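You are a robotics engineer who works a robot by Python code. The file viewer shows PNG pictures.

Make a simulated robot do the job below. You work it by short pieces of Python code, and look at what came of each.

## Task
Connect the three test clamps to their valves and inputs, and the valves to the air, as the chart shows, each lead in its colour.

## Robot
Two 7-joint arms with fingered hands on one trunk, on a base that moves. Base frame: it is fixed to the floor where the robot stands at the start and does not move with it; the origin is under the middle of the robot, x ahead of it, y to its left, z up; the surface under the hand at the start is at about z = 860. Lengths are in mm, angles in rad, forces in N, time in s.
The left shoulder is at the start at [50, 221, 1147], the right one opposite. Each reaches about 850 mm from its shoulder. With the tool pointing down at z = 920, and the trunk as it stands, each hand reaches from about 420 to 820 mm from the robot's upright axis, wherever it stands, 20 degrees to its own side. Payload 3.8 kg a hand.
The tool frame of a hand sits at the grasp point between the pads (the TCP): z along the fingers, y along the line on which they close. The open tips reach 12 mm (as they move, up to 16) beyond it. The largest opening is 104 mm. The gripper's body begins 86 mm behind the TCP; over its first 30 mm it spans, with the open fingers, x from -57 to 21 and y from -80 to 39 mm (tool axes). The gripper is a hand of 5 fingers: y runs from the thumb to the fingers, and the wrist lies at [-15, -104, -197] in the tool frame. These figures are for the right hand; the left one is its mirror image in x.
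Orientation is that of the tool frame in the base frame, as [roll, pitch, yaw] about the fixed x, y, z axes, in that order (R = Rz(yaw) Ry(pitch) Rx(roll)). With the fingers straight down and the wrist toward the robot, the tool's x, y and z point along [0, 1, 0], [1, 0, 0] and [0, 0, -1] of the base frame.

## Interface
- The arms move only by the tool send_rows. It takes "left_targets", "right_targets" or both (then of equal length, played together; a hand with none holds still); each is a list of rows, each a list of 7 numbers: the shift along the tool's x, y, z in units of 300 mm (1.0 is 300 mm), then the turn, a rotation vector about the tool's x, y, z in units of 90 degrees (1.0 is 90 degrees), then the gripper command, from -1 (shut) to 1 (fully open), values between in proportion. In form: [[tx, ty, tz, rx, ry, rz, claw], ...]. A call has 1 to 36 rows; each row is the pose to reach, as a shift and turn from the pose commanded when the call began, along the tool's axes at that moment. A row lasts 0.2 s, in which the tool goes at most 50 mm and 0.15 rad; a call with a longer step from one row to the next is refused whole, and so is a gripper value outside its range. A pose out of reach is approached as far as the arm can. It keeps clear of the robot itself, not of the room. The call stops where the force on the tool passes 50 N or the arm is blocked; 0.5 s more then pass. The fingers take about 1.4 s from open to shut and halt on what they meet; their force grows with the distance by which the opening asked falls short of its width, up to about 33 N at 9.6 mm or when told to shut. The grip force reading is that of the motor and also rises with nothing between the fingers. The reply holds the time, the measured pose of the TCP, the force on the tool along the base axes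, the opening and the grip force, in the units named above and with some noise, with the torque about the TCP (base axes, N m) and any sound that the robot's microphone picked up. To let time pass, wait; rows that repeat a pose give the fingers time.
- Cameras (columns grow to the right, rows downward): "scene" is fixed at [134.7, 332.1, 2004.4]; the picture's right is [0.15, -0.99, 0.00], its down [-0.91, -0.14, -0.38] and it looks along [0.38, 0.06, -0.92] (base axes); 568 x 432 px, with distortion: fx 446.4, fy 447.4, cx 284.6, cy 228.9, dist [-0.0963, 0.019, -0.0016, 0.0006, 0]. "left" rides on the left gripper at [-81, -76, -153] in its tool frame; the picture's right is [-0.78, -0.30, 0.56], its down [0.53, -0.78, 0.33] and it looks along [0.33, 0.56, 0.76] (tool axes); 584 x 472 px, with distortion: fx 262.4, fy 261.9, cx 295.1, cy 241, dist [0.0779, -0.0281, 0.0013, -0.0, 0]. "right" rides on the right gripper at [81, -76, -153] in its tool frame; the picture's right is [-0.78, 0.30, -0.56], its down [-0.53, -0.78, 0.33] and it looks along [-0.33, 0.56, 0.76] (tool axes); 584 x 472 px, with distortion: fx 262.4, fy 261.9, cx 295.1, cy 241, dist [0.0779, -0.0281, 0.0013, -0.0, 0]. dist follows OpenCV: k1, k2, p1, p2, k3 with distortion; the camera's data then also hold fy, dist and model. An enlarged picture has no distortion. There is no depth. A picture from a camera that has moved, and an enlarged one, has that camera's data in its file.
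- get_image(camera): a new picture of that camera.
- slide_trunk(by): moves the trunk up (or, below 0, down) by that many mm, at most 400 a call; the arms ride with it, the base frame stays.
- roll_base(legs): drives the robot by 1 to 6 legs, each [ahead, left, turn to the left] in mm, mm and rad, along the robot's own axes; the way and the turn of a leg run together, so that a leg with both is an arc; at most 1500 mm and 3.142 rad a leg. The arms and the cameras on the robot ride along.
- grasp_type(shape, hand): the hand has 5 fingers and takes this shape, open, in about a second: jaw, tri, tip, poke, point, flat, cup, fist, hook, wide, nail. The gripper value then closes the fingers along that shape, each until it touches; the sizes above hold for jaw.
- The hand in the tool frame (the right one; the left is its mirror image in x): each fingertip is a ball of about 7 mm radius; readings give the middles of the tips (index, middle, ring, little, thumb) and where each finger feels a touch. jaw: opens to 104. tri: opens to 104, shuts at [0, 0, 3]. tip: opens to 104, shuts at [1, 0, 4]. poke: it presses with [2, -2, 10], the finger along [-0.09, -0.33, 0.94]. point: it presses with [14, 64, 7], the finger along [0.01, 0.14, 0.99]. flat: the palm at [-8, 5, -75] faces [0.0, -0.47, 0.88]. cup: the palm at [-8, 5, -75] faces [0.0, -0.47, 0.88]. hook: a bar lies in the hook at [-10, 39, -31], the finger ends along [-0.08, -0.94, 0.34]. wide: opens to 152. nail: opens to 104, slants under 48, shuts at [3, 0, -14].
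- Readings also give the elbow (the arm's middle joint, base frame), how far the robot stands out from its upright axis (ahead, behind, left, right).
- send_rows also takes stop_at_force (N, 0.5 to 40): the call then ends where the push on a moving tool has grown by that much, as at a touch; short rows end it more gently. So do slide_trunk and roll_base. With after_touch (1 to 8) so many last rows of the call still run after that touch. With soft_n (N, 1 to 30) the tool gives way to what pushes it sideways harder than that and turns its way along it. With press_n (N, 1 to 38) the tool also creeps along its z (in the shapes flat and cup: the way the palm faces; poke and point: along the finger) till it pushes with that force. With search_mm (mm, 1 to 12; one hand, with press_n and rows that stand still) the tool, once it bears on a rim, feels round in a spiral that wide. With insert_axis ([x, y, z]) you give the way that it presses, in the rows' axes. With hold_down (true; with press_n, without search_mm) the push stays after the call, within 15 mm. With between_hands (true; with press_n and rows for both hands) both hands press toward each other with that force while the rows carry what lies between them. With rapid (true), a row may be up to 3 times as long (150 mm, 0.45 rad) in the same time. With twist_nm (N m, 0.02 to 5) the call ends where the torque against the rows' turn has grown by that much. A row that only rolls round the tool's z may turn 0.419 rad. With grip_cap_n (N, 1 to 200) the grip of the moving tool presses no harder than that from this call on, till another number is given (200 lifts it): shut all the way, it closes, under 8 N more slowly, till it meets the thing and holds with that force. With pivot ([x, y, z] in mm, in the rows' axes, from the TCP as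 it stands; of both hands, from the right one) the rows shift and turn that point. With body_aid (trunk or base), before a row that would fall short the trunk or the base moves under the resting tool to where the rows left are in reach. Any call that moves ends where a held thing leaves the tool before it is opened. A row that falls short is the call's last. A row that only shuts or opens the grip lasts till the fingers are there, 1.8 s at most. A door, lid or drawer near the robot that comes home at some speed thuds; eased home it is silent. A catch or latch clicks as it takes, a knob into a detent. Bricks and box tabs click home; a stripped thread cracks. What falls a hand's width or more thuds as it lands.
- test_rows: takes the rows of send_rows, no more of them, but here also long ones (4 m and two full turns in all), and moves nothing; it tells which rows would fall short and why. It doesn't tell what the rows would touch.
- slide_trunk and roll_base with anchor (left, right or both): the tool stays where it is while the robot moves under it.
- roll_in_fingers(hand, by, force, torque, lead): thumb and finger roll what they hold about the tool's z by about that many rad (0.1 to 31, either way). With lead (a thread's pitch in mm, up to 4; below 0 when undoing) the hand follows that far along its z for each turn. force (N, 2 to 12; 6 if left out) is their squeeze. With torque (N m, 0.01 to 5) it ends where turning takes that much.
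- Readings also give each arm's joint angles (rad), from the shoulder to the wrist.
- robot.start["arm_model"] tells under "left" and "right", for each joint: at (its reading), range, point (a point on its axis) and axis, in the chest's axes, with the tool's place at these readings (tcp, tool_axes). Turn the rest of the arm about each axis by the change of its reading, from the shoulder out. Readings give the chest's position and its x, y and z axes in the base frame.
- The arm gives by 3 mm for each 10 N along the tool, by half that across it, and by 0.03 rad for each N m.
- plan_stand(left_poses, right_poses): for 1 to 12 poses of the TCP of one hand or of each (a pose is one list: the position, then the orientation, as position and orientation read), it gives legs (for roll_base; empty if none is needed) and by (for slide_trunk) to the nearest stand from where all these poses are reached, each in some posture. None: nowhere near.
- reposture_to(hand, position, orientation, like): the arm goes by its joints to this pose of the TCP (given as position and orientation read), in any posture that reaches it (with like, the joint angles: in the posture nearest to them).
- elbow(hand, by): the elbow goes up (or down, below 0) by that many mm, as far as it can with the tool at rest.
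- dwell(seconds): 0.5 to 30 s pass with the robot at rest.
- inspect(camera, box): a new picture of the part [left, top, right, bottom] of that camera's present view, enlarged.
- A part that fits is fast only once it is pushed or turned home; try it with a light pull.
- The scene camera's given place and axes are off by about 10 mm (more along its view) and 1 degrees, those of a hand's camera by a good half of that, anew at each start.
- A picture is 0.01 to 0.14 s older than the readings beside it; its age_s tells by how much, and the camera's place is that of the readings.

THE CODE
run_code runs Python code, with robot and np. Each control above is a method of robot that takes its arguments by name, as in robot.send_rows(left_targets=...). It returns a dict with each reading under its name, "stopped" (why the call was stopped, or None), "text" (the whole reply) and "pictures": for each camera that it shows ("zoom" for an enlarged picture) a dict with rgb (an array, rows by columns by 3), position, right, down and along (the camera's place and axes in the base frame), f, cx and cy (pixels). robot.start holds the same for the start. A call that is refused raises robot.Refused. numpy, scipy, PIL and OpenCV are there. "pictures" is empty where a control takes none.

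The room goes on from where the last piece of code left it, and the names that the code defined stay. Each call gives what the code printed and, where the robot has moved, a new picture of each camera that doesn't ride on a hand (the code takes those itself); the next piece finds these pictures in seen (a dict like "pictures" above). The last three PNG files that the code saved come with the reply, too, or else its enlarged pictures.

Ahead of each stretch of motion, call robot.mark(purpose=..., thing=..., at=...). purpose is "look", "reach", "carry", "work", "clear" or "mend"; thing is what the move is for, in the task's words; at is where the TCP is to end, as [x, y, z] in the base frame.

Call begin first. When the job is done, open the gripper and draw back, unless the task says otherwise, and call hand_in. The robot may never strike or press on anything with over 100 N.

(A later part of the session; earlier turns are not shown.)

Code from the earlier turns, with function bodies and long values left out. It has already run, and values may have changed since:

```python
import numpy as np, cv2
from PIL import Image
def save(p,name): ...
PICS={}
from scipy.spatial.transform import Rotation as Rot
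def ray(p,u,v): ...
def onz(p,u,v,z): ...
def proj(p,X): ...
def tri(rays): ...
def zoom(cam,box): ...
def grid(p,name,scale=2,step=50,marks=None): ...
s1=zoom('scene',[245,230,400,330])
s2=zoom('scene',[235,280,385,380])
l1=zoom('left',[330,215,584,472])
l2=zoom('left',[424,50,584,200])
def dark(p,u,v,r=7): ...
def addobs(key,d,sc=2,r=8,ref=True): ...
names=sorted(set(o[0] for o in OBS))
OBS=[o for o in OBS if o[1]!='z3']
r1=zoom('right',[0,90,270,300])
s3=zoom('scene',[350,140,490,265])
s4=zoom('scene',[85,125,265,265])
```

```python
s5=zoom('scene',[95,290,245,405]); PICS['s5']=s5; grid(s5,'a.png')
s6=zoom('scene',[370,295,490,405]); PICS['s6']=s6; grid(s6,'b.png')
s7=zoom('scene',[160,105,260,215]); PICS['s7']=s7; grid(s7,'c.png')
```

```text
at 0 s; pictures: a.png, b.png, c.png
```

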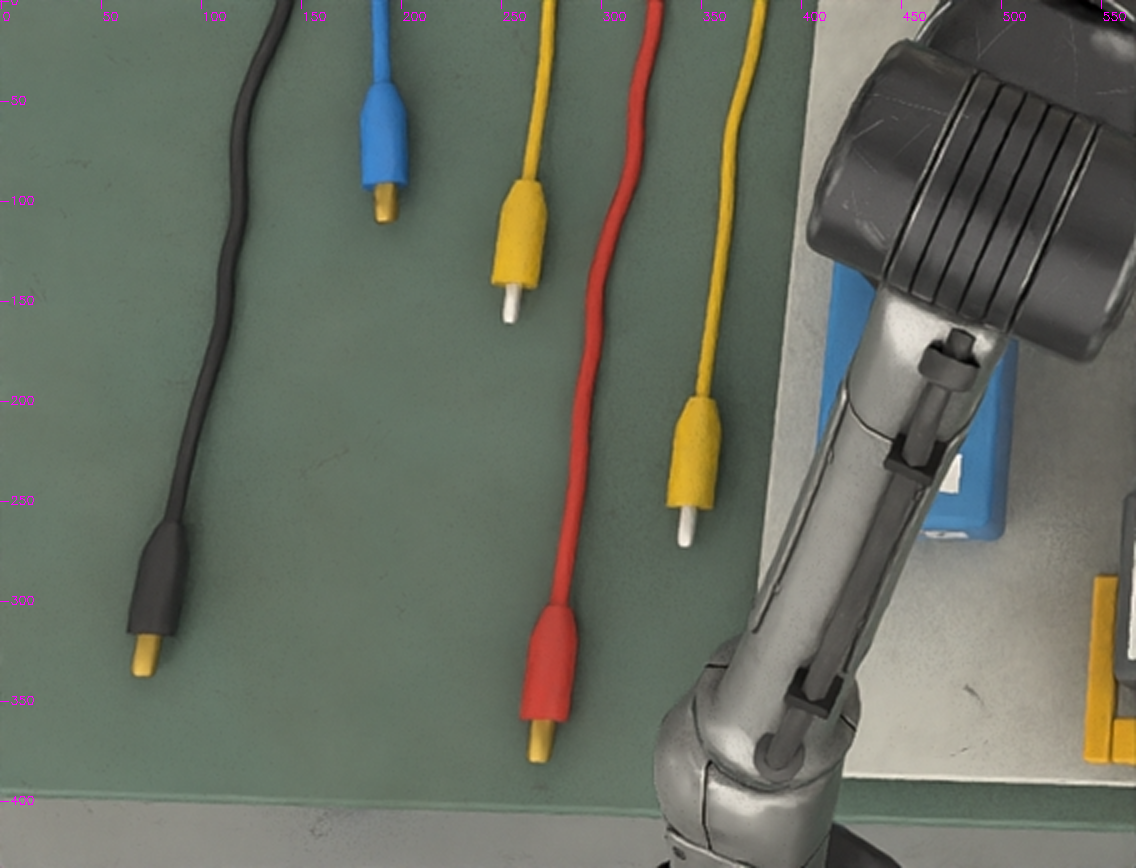

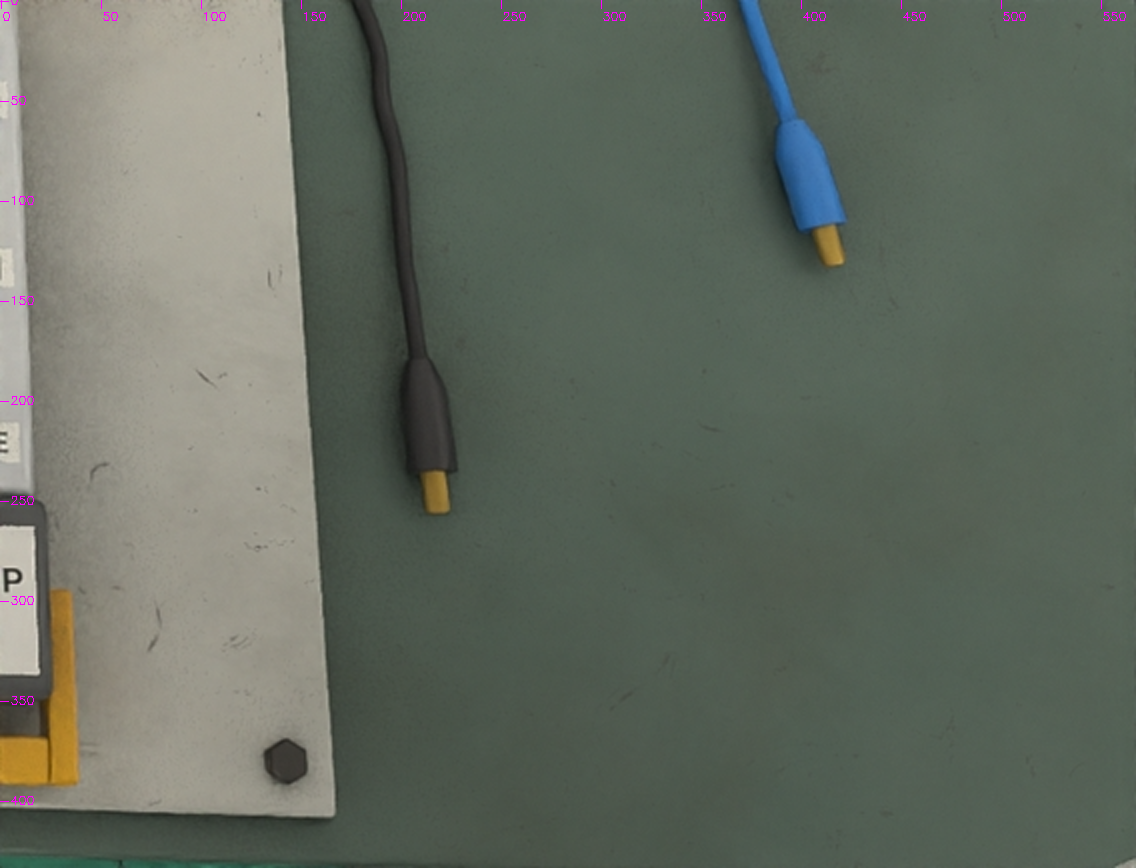

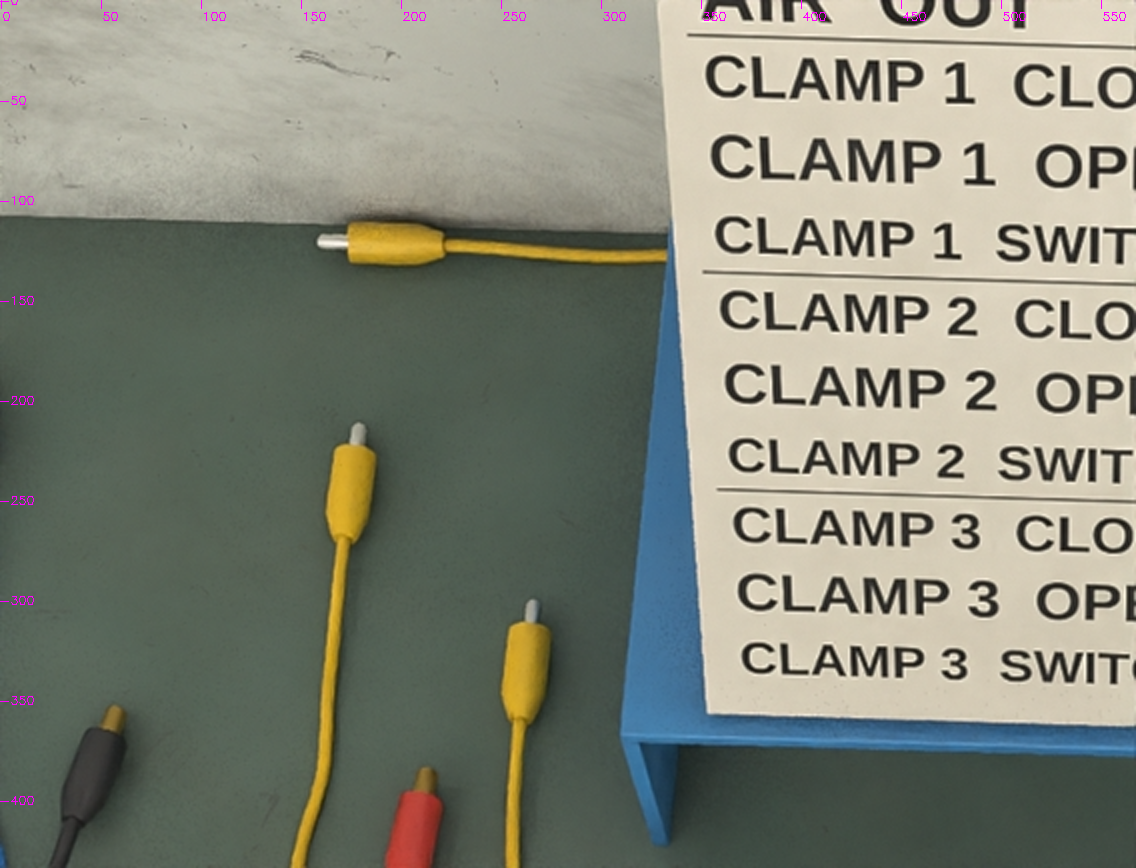

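```python
addobs('r1',{'bolt_fr':(158,719),'chart_br':(366,187),'foot_fr':(354,406),'KVf_t':(695,217),'KVf_j':(641,323),'BRf_t':(951,197),'BRf_j':(932,293),'KHr_t':(1102,817),'KHr_j':(973,767),'x1':(482,612),'x2':(849,728)},ref=False)
addobs('s3',{'bolt_fr':(328,757),'chart_br':(329,420),'foot_fr':(272,533),'KVf_t':(371,278),'KVf_j':(385,380),'BRf_t':(517,128),'BRf_j':(547,227),'KHr_t':(899,601),'KHr_j':(779,602),'x1':(417,630),'x2':(670,609),'IN1':(58,820),'IN2':(169,823),'IN3':(281,826)},ref=False)
addobs('l2',{'foot_fr':(308,135)},ref=False)
addobs('z3',{'BHr_t':(133,190),'KHl_t':(172,159),'KHl_j':(243,99),'BHr_j':(70,245)},sc=1,ref=False)
addobs('s1',{'BHr_t':(222,62),'BHr_j':(92,59),'KHl_t':(291,68),'KHl_j':(424,69),'bolt_fr':(1033,210)},ref=False)
addobs('z2',{'BVn_t':(166,314),'BVn_j':(111,156),'Y1n_t':(309,376),'Y1n_j':(255,192),'Y2n_j':(528,378)},sc=1,ref=False)
addobs('s5',{'BVn_t':(386,221),'BVn_j':(382,84),'Y1n_t':(510,322),'Y1n_j':(529,181),'Y2n_t':(684,546),'Y2n_j':(703,398),'KLn_t':(143,675),'KLn_j':(174,522),'Rn_t':(538,761),'Rn_j':(559,605)},ref=False)
addobs('s6',{'KVn_t':(438,513),'KVn_j':(418,358),'BRn_t':(834,264),'BRn_j':(789,122),'bolt_nr':(286,761)},ref=False)
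addobs('s4',{'bolt_fl':(806,740),'BVf_t':(324,163),'BVf_j':(326,250),'BHl_t':(76,568),'BHl_j':(180,586),'KLf_t':(437,435),'KLf_j':(404,524),'Y1f_t':(627,214),'Y1f_j':(615,304),'Y2f_t':(763,351),'Y2f_j':(752,446),'Rf_t':(680,483),'Rf_j':(660,577),'Y3l_t':(595,71),'Y3l_j':(695,75),'foot_fl':(862,541),'chart_bl':(899,438)},ref=False)
l3=zoom('left',[70,0,470,300]); PICS['l3']=l3; grid(l3,'a.png')
s8=zoom('scene',[205,75,415,230]); PICS['s8']=s8; grid(s8,'b.png')
r2=zoom('right',[0,0,400,240]); PICS['r2']=r2; grid(r2,'c.png')
```

```text
at 0 s; pictures: a.png, b.png, c.png
```

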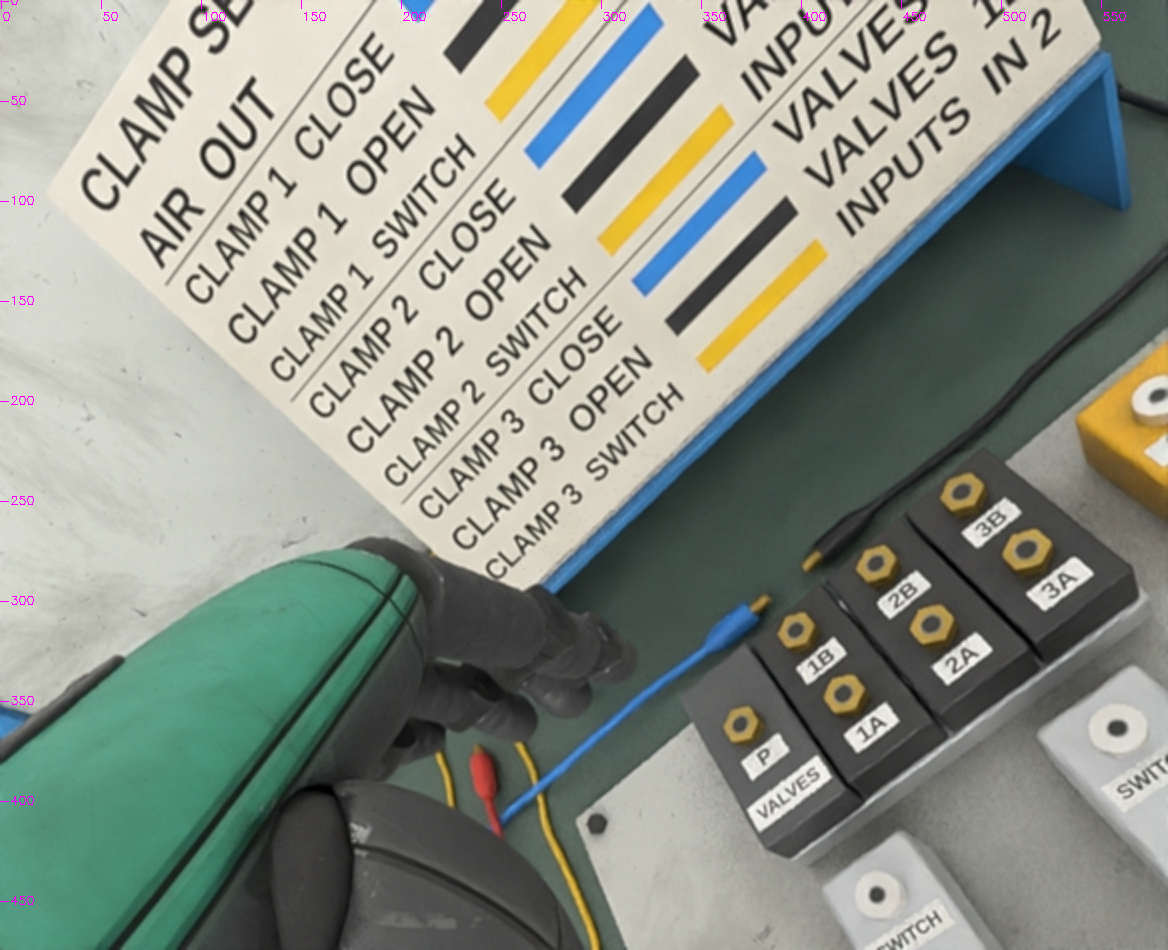

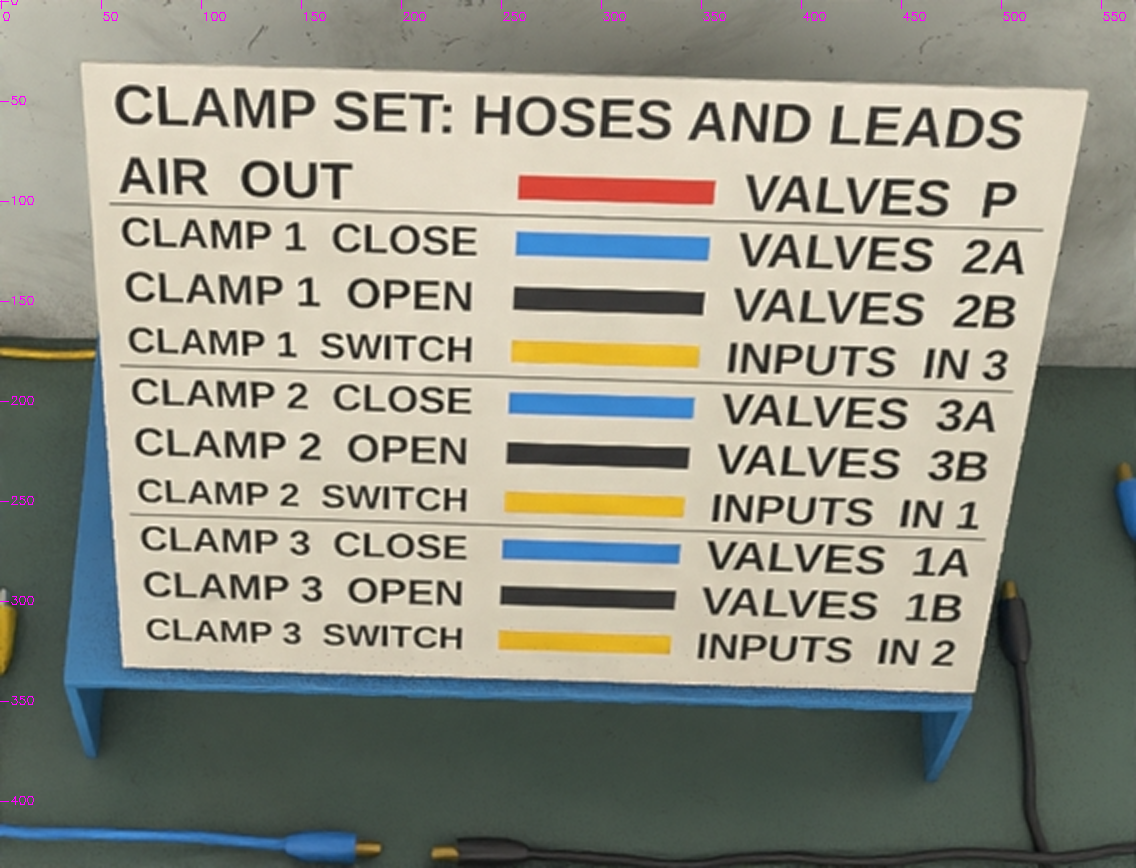

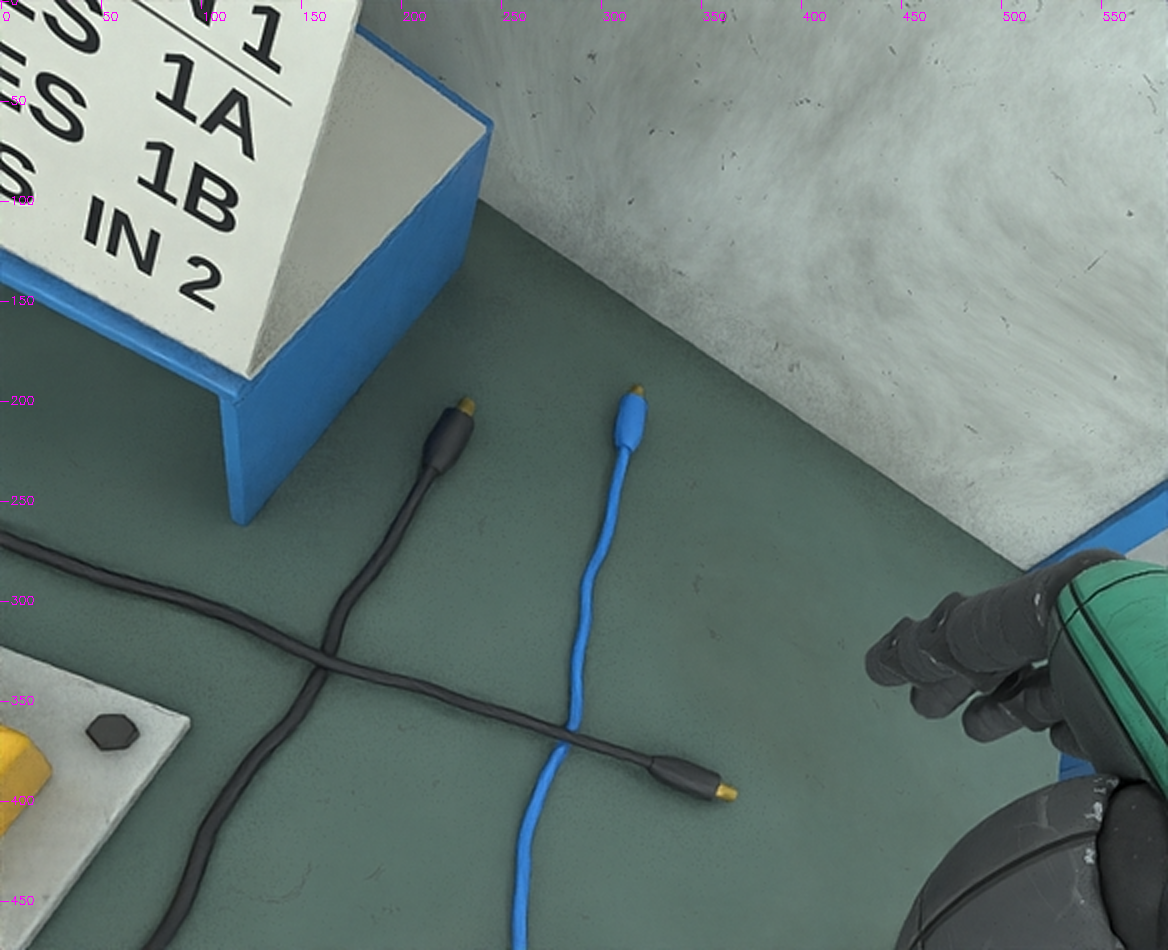

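```python
addobs('l3',{'chart_tl':(46,191),'chart_br':(1100,47),'bolt_fl':(597,823),'Rf_t':(477,745),'Rf_j':(489,798),'ya':(696,359),'yb':(708,373),'yc':(827,256),'yd':(817,239),'ba':(524,151),'bb':(538,168),'bc':(663,23),'bd':(651,3),'ln1':(166,286),'ln2':(291,402),'ln3':(402,504)},ref=False)
addobs('s8',{'chart_tl':(82,62),'chart_tr':(1087,90),'chart_br':(975,692),'chart_bl':(123,667),'ya':(499,630),'yb':(498,649),'yc':(670,654),'yd':(671,635),'ba':(509,392),'bb':(508,413),'bc':(693,418),'bd':(695,397),'ln1':(110,203),'ln2':(121,365),'ln3':(130,514),'ln3r':(985,539),'foot_fl':(92,757),'foot_fr':(931,780)},ref=False)
addobs('r2',{'ln3r':(291,105),'chart_br':(250,377)},ref=False)
from scipy.optimize import least_squares
NOM={'left':(np.array([-81,-76,-153.]),),'right':(np.array([81,-76,-153.]),)}
def camof(k): return PICS[k].get('cam') or ('scene' if k[0]=='s' else 'right' if k[0]=='r' or k=='z1' else 'left')
CAL={'scene':np.zeros(6),'left':np.zeros(6),'right':np.zeros(6)}
def corr(p,cam,c=None):
    c=CAL[cam] if c is None else c
    R=np.stack([p['right'],p['down'],p['along']],1).astype(float)
    U,_,Vt=np.linalg.svd(R); R=U@Vt
    q=dict(p); q['position']=np.array(p['position'])+R@c[:3]
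    R2=R@Rot.from_rotvec(c[3:]).as_matrix()
    q['right'],q['down'],q['along']=R2.T
    return q
groups={'zv':['P','1A','2A','3A','1B','2B','3B'],'zc':['C1O','C2O','C3O','C1C','C2C','C3C'],'zs':['C1S','C2S','C3S'],'zi':['IN1','IN2','IN3'],'zb':['bolt_fr','bolt_fl','bolt_nr']}
def solve0():
    names=sorted(set(o[0] for o in OBS)); idx={n:i for i,n in enumerate(names)}
    X0=[]
    for n in names:
        m,k,u,v=[o for o in OBS if o[0]==n][0]
        X0.append(onz(PICS[k],u,v,1000 if n[:2] in('ch','ln') or n in('ya','yb','yc','yd','ba','bb','bc','bd') else 890))
    x0=np.concatenate([np.zeros(18),[860],np.ravel(X0)])
    keys=sorted(set(o[1] for o in OBS))
    def res(x):
        c={'scene':x[0:6],'left':x[6:12],'right':x[12:18]}; zt=x[18]; X=x[19:].reshape(-1,3); r=[]
        for k in keys:
            oo=[o for o in OBS if o[1]==k]; q=corr(PICS[k],camof(k),c[camof(k)])
            uv=proj(q,X[[idx[o[0]] for o in oo]])
            for o,w in zip(oo,uv):
                s=2.0 if (o[0][-2:] in('_t','_j') or o[0][:4]=='foot') else 0.7
                r+=[(w[0]-o[2])/s,(w[1]-o[3])/s]
        r+=list(c['scene']/[7,7,12,.012,.012,.012])+list(c['left']/[4,4,6,.008,.008,.008])+list(c['right']/[4,4,6,.008,.008,.008])
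        r.append((zt-860)/5)
        for n in names:
            if n[-2:] in('_t','_j'): r.append((X[idx[n],2]-zt-8)/1.5)
            if n[:4]=='foot': r.append((X[idx[n],2]-zt)/1.5)
        for g in groups.values():
            z=X[[idx[n] for n in g],2]; r+=list((z-z.mean())/0.2)
        r.append((X[idx['chart_tl'],2]-X[idx['chart_tr'],2])/1); r.append((X[idx['chart_bl'],2]-X[idx['chart_br'],2])/1)
        r.append((X[idx['AIR'],2]-920)/10)
        return np.array(r)
    s=least_squares(res,x0,loss='soft_l1',x_scale='jac')
    return s,names
s,names=solve0(); x=s.x
print(s.cost,len(s.fun)); 
for i,c in enumerate(['scene','left','right']): CAL[c]=x[6*i:6*i+6].copy(); print(c,CAL[c][:3],np.degrees(CAL[c][3:]).round(2).tolist())
print('table',x[18]); PT={n:X for n,X in zip(names,x[19:].reshape(-1,3))}
for n in names: print(n,PT[n])
```

```text
14.691843148137648 384
scene [ 4.   0.1 -0.8] [0.01, 0.44, 0.03]
left [0.6 1.8 5.5] [0.03, -0.2, -0.16]
right [ 1.1 -1.  -3.2] [-0.02, -0.03, 0.23]
table 860.4887396019465
1A [475.4 395.  926.3]
1B [520.4 400.7 926.3]
2A [481.5 344.7 926.3]
2B [526.8 351.5 926.3]
3A [487.7 295.7 926.4]
3B [533.6 301.1 926.4]
AIR [251.8 511.5 920. ]
BHl_j [552.3 877.  868.5]
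BHl_t [553.7 926.5 868.5]
BHr_j [587.4 465.5 868.5]
BHr_t [594.  416.4 868.5]
BRf_j [837.6  29.9 868.4]
BRf_t [884.7  45.2 868.6]
BRn_j [442.6 -97.4 868.5]
BRn_t [ 396.1 -112.5  868.5]
BVf_j [733.4 860.4 868.5]
BVf_t [780.5 875.  868.5]
BVn_j [342.3 726.2 868. ]
BVn_t [294.  712.1 868.7]
C1C [278.2 411.1 922.6]
C1O [332.6 417.6 922.6]
C1S [386.5 423.7 924.4]
C2C [292.  297.1 922.6]
C2O [346.5 303.8 922.6]
C2S [400.3 310.4 924.4]
C3C [305.9 183.2 922.6]
C3O [360.4 189.9 922.6]
C3S [414.3 196.8 924.4]
IN1 [520.1 216.8 922.1]
IN2 [525.2 175.2 922.1]
IN3 [530.5 133.6 922.1]
KHl_j [602.5 338.6 868.3]
KHl_t [595.9 388.8 868.5]
KHr_j [677.1 -69.4 868.5]
KHr_t [ 685.3 -117.8  868.5]
KLf_j [598.2 784.6 868.5]
KLf_t [645.  781.6 868.5]
KLn_j [184.  755.4 868.5]
KLn_t [134.8 751.1 868.5]
KVf_j [753.2  94.2 868.3]
KVf_t [801.1 104.  868.8]
KVn_j [343.5  25.4 868.5]
KVn_t [294.5  16.9 868.5]
P [491.8 447.9 926.3]
Rf_j [590.5 661.8 868.5]
Rf_t [638.6 663.5 868.5]
Rn_j [177.6 619.2 868.5]
Rn_t [128.5 613.7 868.5]
Y1f_j [725.9 716.2 868.5]
Y1f_t [775.3 722.3 868.5]
Y1n_j [315.8 666.3 868.8]
Y1n_t [266.8 660.2 868.8]
Y2f_j [662.1 635.1 868.5]
Y2f_t [712.  641.  868.5]
Y2n_j [251.  587.1 868.7]
Y2n_t [202.6 582.  868.5]
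Y3l_j [858.3 708.  868.5]
Y3l_t [852.9 757.4 868.5]
ba [ 733.7  376.7 1090.2]
bb [ 727.5  376.  1082.7]
bc [ 738.   293.1 1082.6]
bd [ 744.3  293.1 1089.9]
bolt_fl [521.3 578.  873. ]
bolt_fr [579.8 108.4 873. ]
bolt_nr [210.2  63.1 873. ]
chart_bl [636.6 550.5 952.4]
chart_br [687.4 132.9 952.4]
chart_tl [ 784.9  567.8 1214.2]
chart_tr [ 835.7  153.3 1214.2]
foot_fl [625.5 575.9 860.5]
foot_fr [681.1 134.8 859.6]
ln1 [ 755.2  556.8 1161.4]
ln2 [ 716.9  551.8 1095.8]
ln3 [ 678.7  547.  1030. ]
ln3r [ 728.6  147.5 1028.2]
x1 [645.   73.9 861.9]
x2 [671.7 -29.1 858.1]
ya [671.  368.7 979.8]
yb [664.3 367.9 972.7]
yc [674.7 285.4 972.6]
yd [680.8 285.7 980.3]
at 0 s; pictures: none, as the robot has not moved
```

```python
import time
TH=np.arctan2(PT['C1O'][1]-PT['C3O'][1],PT['C1O'][0]-PT['C3O'][0])-np.pi/2
eU=np.array([np.cos(TH),np.sin(TH),0]); eV=np.array([-np.sin(TH),np.cos(TH),0]); eZ=np.array([0,0,1.])
B=np.stack([eU,eV,eZ],1)
def tob(X): return np.array(X)@B
def frb(X): return B@np.array(X,float)
print('TH',TH)
for n in names: 
    if n[:2] not in('ln','ya','yb','yc','yd','ba','bb','bc','bd'): print(n,tob(PT[n]))
robot.mark(purpose='reach',thing='red lead',at=[160,617,872])
r=robot.grasp_type(shape='tip',hand='left'); print(r['text'])
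p=robot.get_image(camera='left')['pictures']['left']; grid(p,'a.png')
z=zoom('scene',[190,235,310,345]); grid(z,'b.png')
```

```text
TH 0.12139509376792068
1A [519.7 334.5 926.3]
1B [565.1 334.8 926.3]
2A [519.7 283.9 926.3]
2B [565.5 285.2 926.3]
3A [519.9 234.4 926.4]
3B [566.1 234.3 926.4]
AIR [311.9 477.3 920. ]
BHl_j [654.4 803.6 868.5]
BHl_t [661.8 852.7 868.5]
BHr_j [639.4 391.  868.5]
BHr_t [640.  341.4 868.5]
BRf_j [835.  -71.8 868.4]
BRf_t [883.7 -62.2 868.6]
BRn_j [ 427.5 -150.3  868.5]
BRn_t [ 379.6 -159.6  868.5]
BVf_j [832.2 765.3 868.5]
BVf_t [880.8 774.  868.5]
BVn_j [427.7 679.4 868. ]
BVn_t [378.  671.2 868.7]
C1C [325.9 374.3 922.6]
C1O [380.7 374.2 922.6]
C1S [435.  373.8 924.4]
C2C [325.8 259.6 922.6]
C2O [380.7 259.6 922.6]
C2S [435.  259.7 924.4]
C3C [325.9 144.8 922.6]
C3O [380.7 144.9 922.6]
C3S [435.1 145.2 924.4]
IN1 [542.5 152.2 922.1]
IN2 [542.5 110.3 922.1]
IN3 [542.8  68.4 922.1]
KHl_j [639.1 263.2 868.3]
KHl_t [638.6 313.8 868.5]
KHr_j [ 663.7 -150.9  868.5]
KHr_t [ 666.  -199.9  868.5]
KLf_j [688.8 706.3 868.5]
KLf_t [735.  697.8 868.5]
KLn_j [274.2 727.6 868.5]
KLn_t [224.8 729.2 868.5]
KVf_j [759.1   2.3 868.3]
KVf_t [807.8   6.2 868.8]
KVn_j [344.1 -16.4 868.5]
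KVn_t [294.4 -18.9 868.5]
P [542.5 385.1 926.3]
Rf_j [666.3 585.4 868.5]
Rf_t [714.2 581.3 868.5]
Rn_j [251.3 593.1 868.5]
Rn_t [201.8 593.6 868.5]
Y1f_j [807.3 623.  868.5]
Y1f_t [857.1 623.1 868.5]
Y1n_j [394.2 623.1 868.8]
Y1n_t [344.8 623.  868.8]
Y2f_j [734.1 550.2 868.5]
Y2f_t [784.4 550.  868.5]
Y2n_j [320.2 552.4 868.7]
Y2n_t [271.6 553.2 868.5]
Y3l_j [937.7 598.8 868.5]
Y3l_t [938.3 648.6 868.5]
bolt_fl [587.5 510.6 873. ]
bolt_fr [588.7  37.3 873. ]
bolt_nr [216.3  37.1 873. ]
chart_bl [698.5 469.4 952.4]
chart_br [698.4  48.6 952.4]
chart_tl [ 847.8  468.5 1214.2]
chart_tr [ 848.1   51.  1214.2]
foot_fl [690.7 496.  860.5]
foot_fr [692.5  51.4 859.6]
x1 [649.2  -4.8 861.9]
x2 [ 663.3 -110.2  858.1]
time: 0.9
left_position: [362.6, 419.4, 1110.5]
left_orientation: [3.14, 0.0, 1.57]
left_ft_force: [0.7, 0.0, -0.2]
left_ft_torque: [0.01, -0.01, 0.0]
left_width: 103.1
left_grip_force: 0.2
left_shape: tip
left_fingertips: [[-0.9, 57.7, 3.4], [8.6, -4.2, -41.7], [24.9, -8.0, -49.3], [35.7, -10.4, -55.0], [-0.1, -59.1, 2.4]]
left_joint angles: [0.134, 1.141, 0.853, 2.187, 1.374, -1.885, 0.288]
left_elbow: [69.0, 495.9, 1045.8]
right_position: [583.9, -82.5, 1087.1]
right_orientation: [-3.141, 0.002, 1.572]
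right_ft_force: [0.4, -0.4, -0.3]
right_ft_torque: [0.02, -0.02, 0.0]
right_width: 103.6
right_grip_force: 0.1
right_shape: jaw
right_fingertips: [[5.7, 58.0, 3.5], [-10.9, 59.1, 4.2], [-27.9, 59.4, 0.4], [-43.8, 57.6, -19.2], [0.3, -58.5, 1.4]]
right_joint angles: [1.747, 0.565, -1.222, 1.639, 1.066, -1.593, 0.976]
right_elbow: [310.6, -355.1, 1167.9]
trunk travel left (down, up): [-225.0, 231.0]
robot x, y, heading: [0.0, -1.7, -0.001]
stands out: [660.0, 327.0, 565.0, 429.0]
chest position: [11.5, 1.0, 1152.4]
chest axes: [[0.99, 0.0, -0.141], [0.0, 1.0, -0.0001], [0.141, 0.0001, 0.99]]
at 1 s; pictures: scene, a.png, b.png
```

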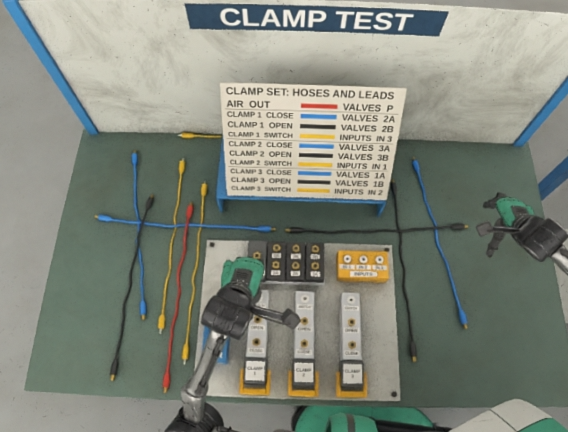

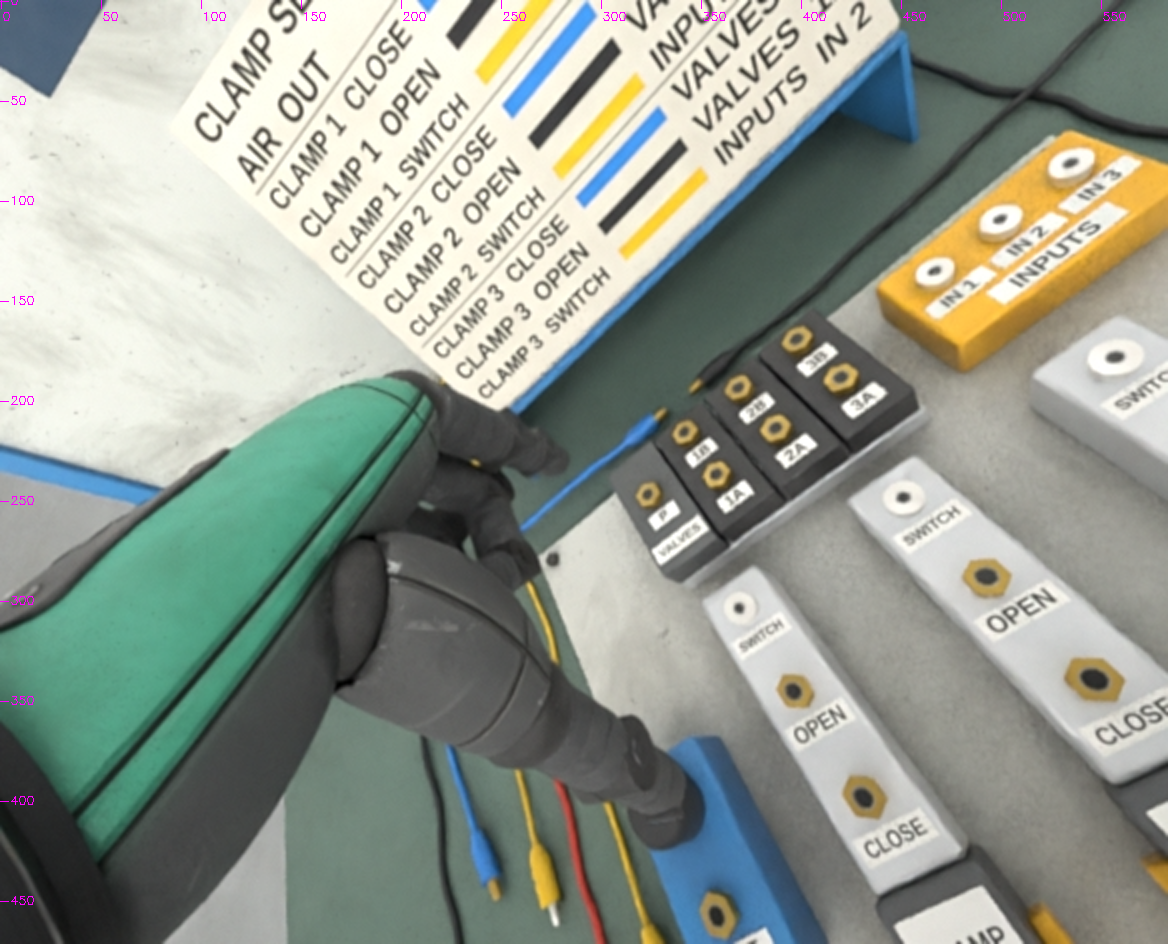

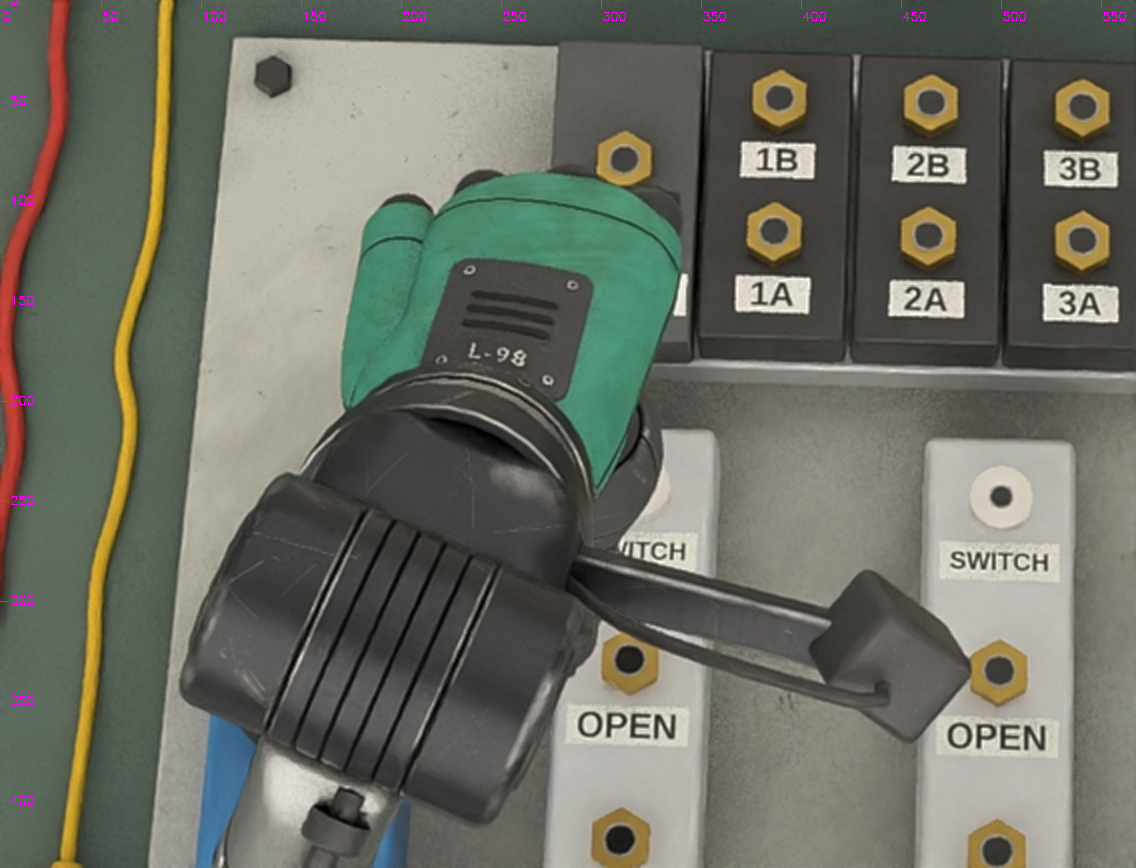

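```python
AM=robot.start['arm_model']
def rod(a,t):
    K=np.array([[0,-a[2],a[1]],[a[2],0,-a[0]],[-a[1],a[0],0]]); return np.eye(3)+np.sin(t)*K+(1-np.cos(t))*K@K
MD={}
for h in AM:
    m=AM[h]; ax=np.array(m['axis'],float); ax/=np.linalg.norm(ax,axis=1)[:,None]
    R0=np.array(m['tool_axes'],float).T; U_,_,Vt=np.linalg.svd(R0)
    MD[h]=dict(at=np.array(m['at']),rng=np.array(m['range']),pt=np.array(m['point'],float),ax=ax,tcp=np.array(m['tcp'],float),R=U_@Vt)
def fk(h,q):
    m=MD[h]; R=np.eye(3); t=np.zeros(3); P=[];A=[]
    for i in range(7):
        P.append(R@m['pt'][i]+t); A.append(R@m['ax'][i])
        Ri=rod(m['ax'][i],q[i]-m['at'][i]); t=R@(m['pt'][i]-Ri@m['pt'][i])+t; R=R@Ri
    return R@m['tcp']+t,R@m['R'],np.array(P),np.array(A)
for h in MD:
    p,R,P,A=fk(h,np.zeros(7)); print(h,p,'\n',P,'\n',A.round(2),'\n',R.round(2))
def rpy(R): return Rot.from_matrix(R).as_euler('xyz').tolist()
def Rof(o): return Rot.from_euler('xyz',o).as_matrix()
def pickR(d,tilt,side):
    # d: horizontal tip direction (base); tool y = side * (z x d)
    d=np.array(d,float); d[2]=0; d/=np.linalg.norm(d)
    z=d*np.sin(tilt)-eZ*np.cos(tilt); y=side*np.cross(eZ,d); return np.stack([np.cross(y,z),y,z],1)
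def pose(p,R): return list(map(float,p))+rpy(R)
Rdown=np.array([[0,1,0],[1,0,0],[0,0,-1.]])
for U in (700,800,850,900,940):
    for tilt in (0,0.6):
        R=B@Rot.from_euler('y',-tilt).as_matrix()@Rdown
        r=robot.plan_stand(left_poses=[pose(frb([U,625,872]),R)])
        print(U,tilt,r['text'] if r else None)
```

```text
left [   4.8  206.1 -840.1] 
 [[  39.7  152.     0.2]
 [  39.7  221.     0.2]
 [  39.7  221.1  -87.4]
 [  69.4  221.1 -291.8]
 [  39.9  221.1 -396.7]
 [  39.9  221.1 -619.8]
 [  39.9  221.1 -674.7]] 
 [[ 0. -1. -0.]
 [ 1.  0.  0.]
 [-0. -0.  1.]
 [-0. -1. -0.]
 [-0. -0.  1.]
 [-0. -1. -0.]
 [-0. -0.  1.]] 
 [[-0.   0.8 -0.6]
 [ 1.   0.   0. ]
 [ 0.  -0.6 -0.8]]
right [   4.8 -206.1 -840.1] 
 [[  39.7 -152.2    0.2]
 [  39.7 -221.2    0.2]
 [  39.8 -221.2  -87.4]
 [  69.4 -221.2 -291.8]
 [  39.9 -221.1 -396.8]
 [  40.  -221.1 -619.8]
 [  40.  -221.1 -674.7]] 
 [[ 0. -1. -0.]
 [-1.  0. -0.]
 [ 0.  0. -1.]
 [-0. -1. -0.]
 [ 0.  0. -1.]
 [-0. -1.  0.]
 [ 0.  0. -1.]] 
 [[ 0.   0.8 -0.6]
 [ 1.  -0.   0. ]
 [ 0.  -0.6 -0.8]]
700 0 legs: [[0.0, 225.0, 0.0]]
by: -100.0
700 0.6 legs: [[0.0, 150.0, 0.0]]
by: -100.0
800 0 legs: [[-75.0, 450.0, 0.0], [0.0, 0.0, -0.524]]
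by: -100.0
800 0.6 legs: [[0.0, 225.0, 0.0]]
by: -100.0
850 0 legs: [[-75.0, 525.0, 0.0], [0.0, 0.0, -1.047]]
by: -100.0
850 0.6 legs: [[-75.0, 375.0, 0.0], [0.0, 0.0, -0.524]]
by: -100.0
900 0 legs: [[1200.0, 450.0, 0.0], [0.0, 0.0, 0.262]]
by: 0.0
900 0.6 legs: [[-75.0, 450.0, 0.0], [0.0, 0.0, -0.524]]
by: -100.0
940 0 legs: [[1200.0, 375.0, 0.0], [0.0, 0.0, 0.262]]
by: 0.0
940 0.6 legs: [[-75.0, 525.0, 0.0], [0.0, 0.0, -1.047]]
by: -100.0
at 1 s; pictures: scene
```

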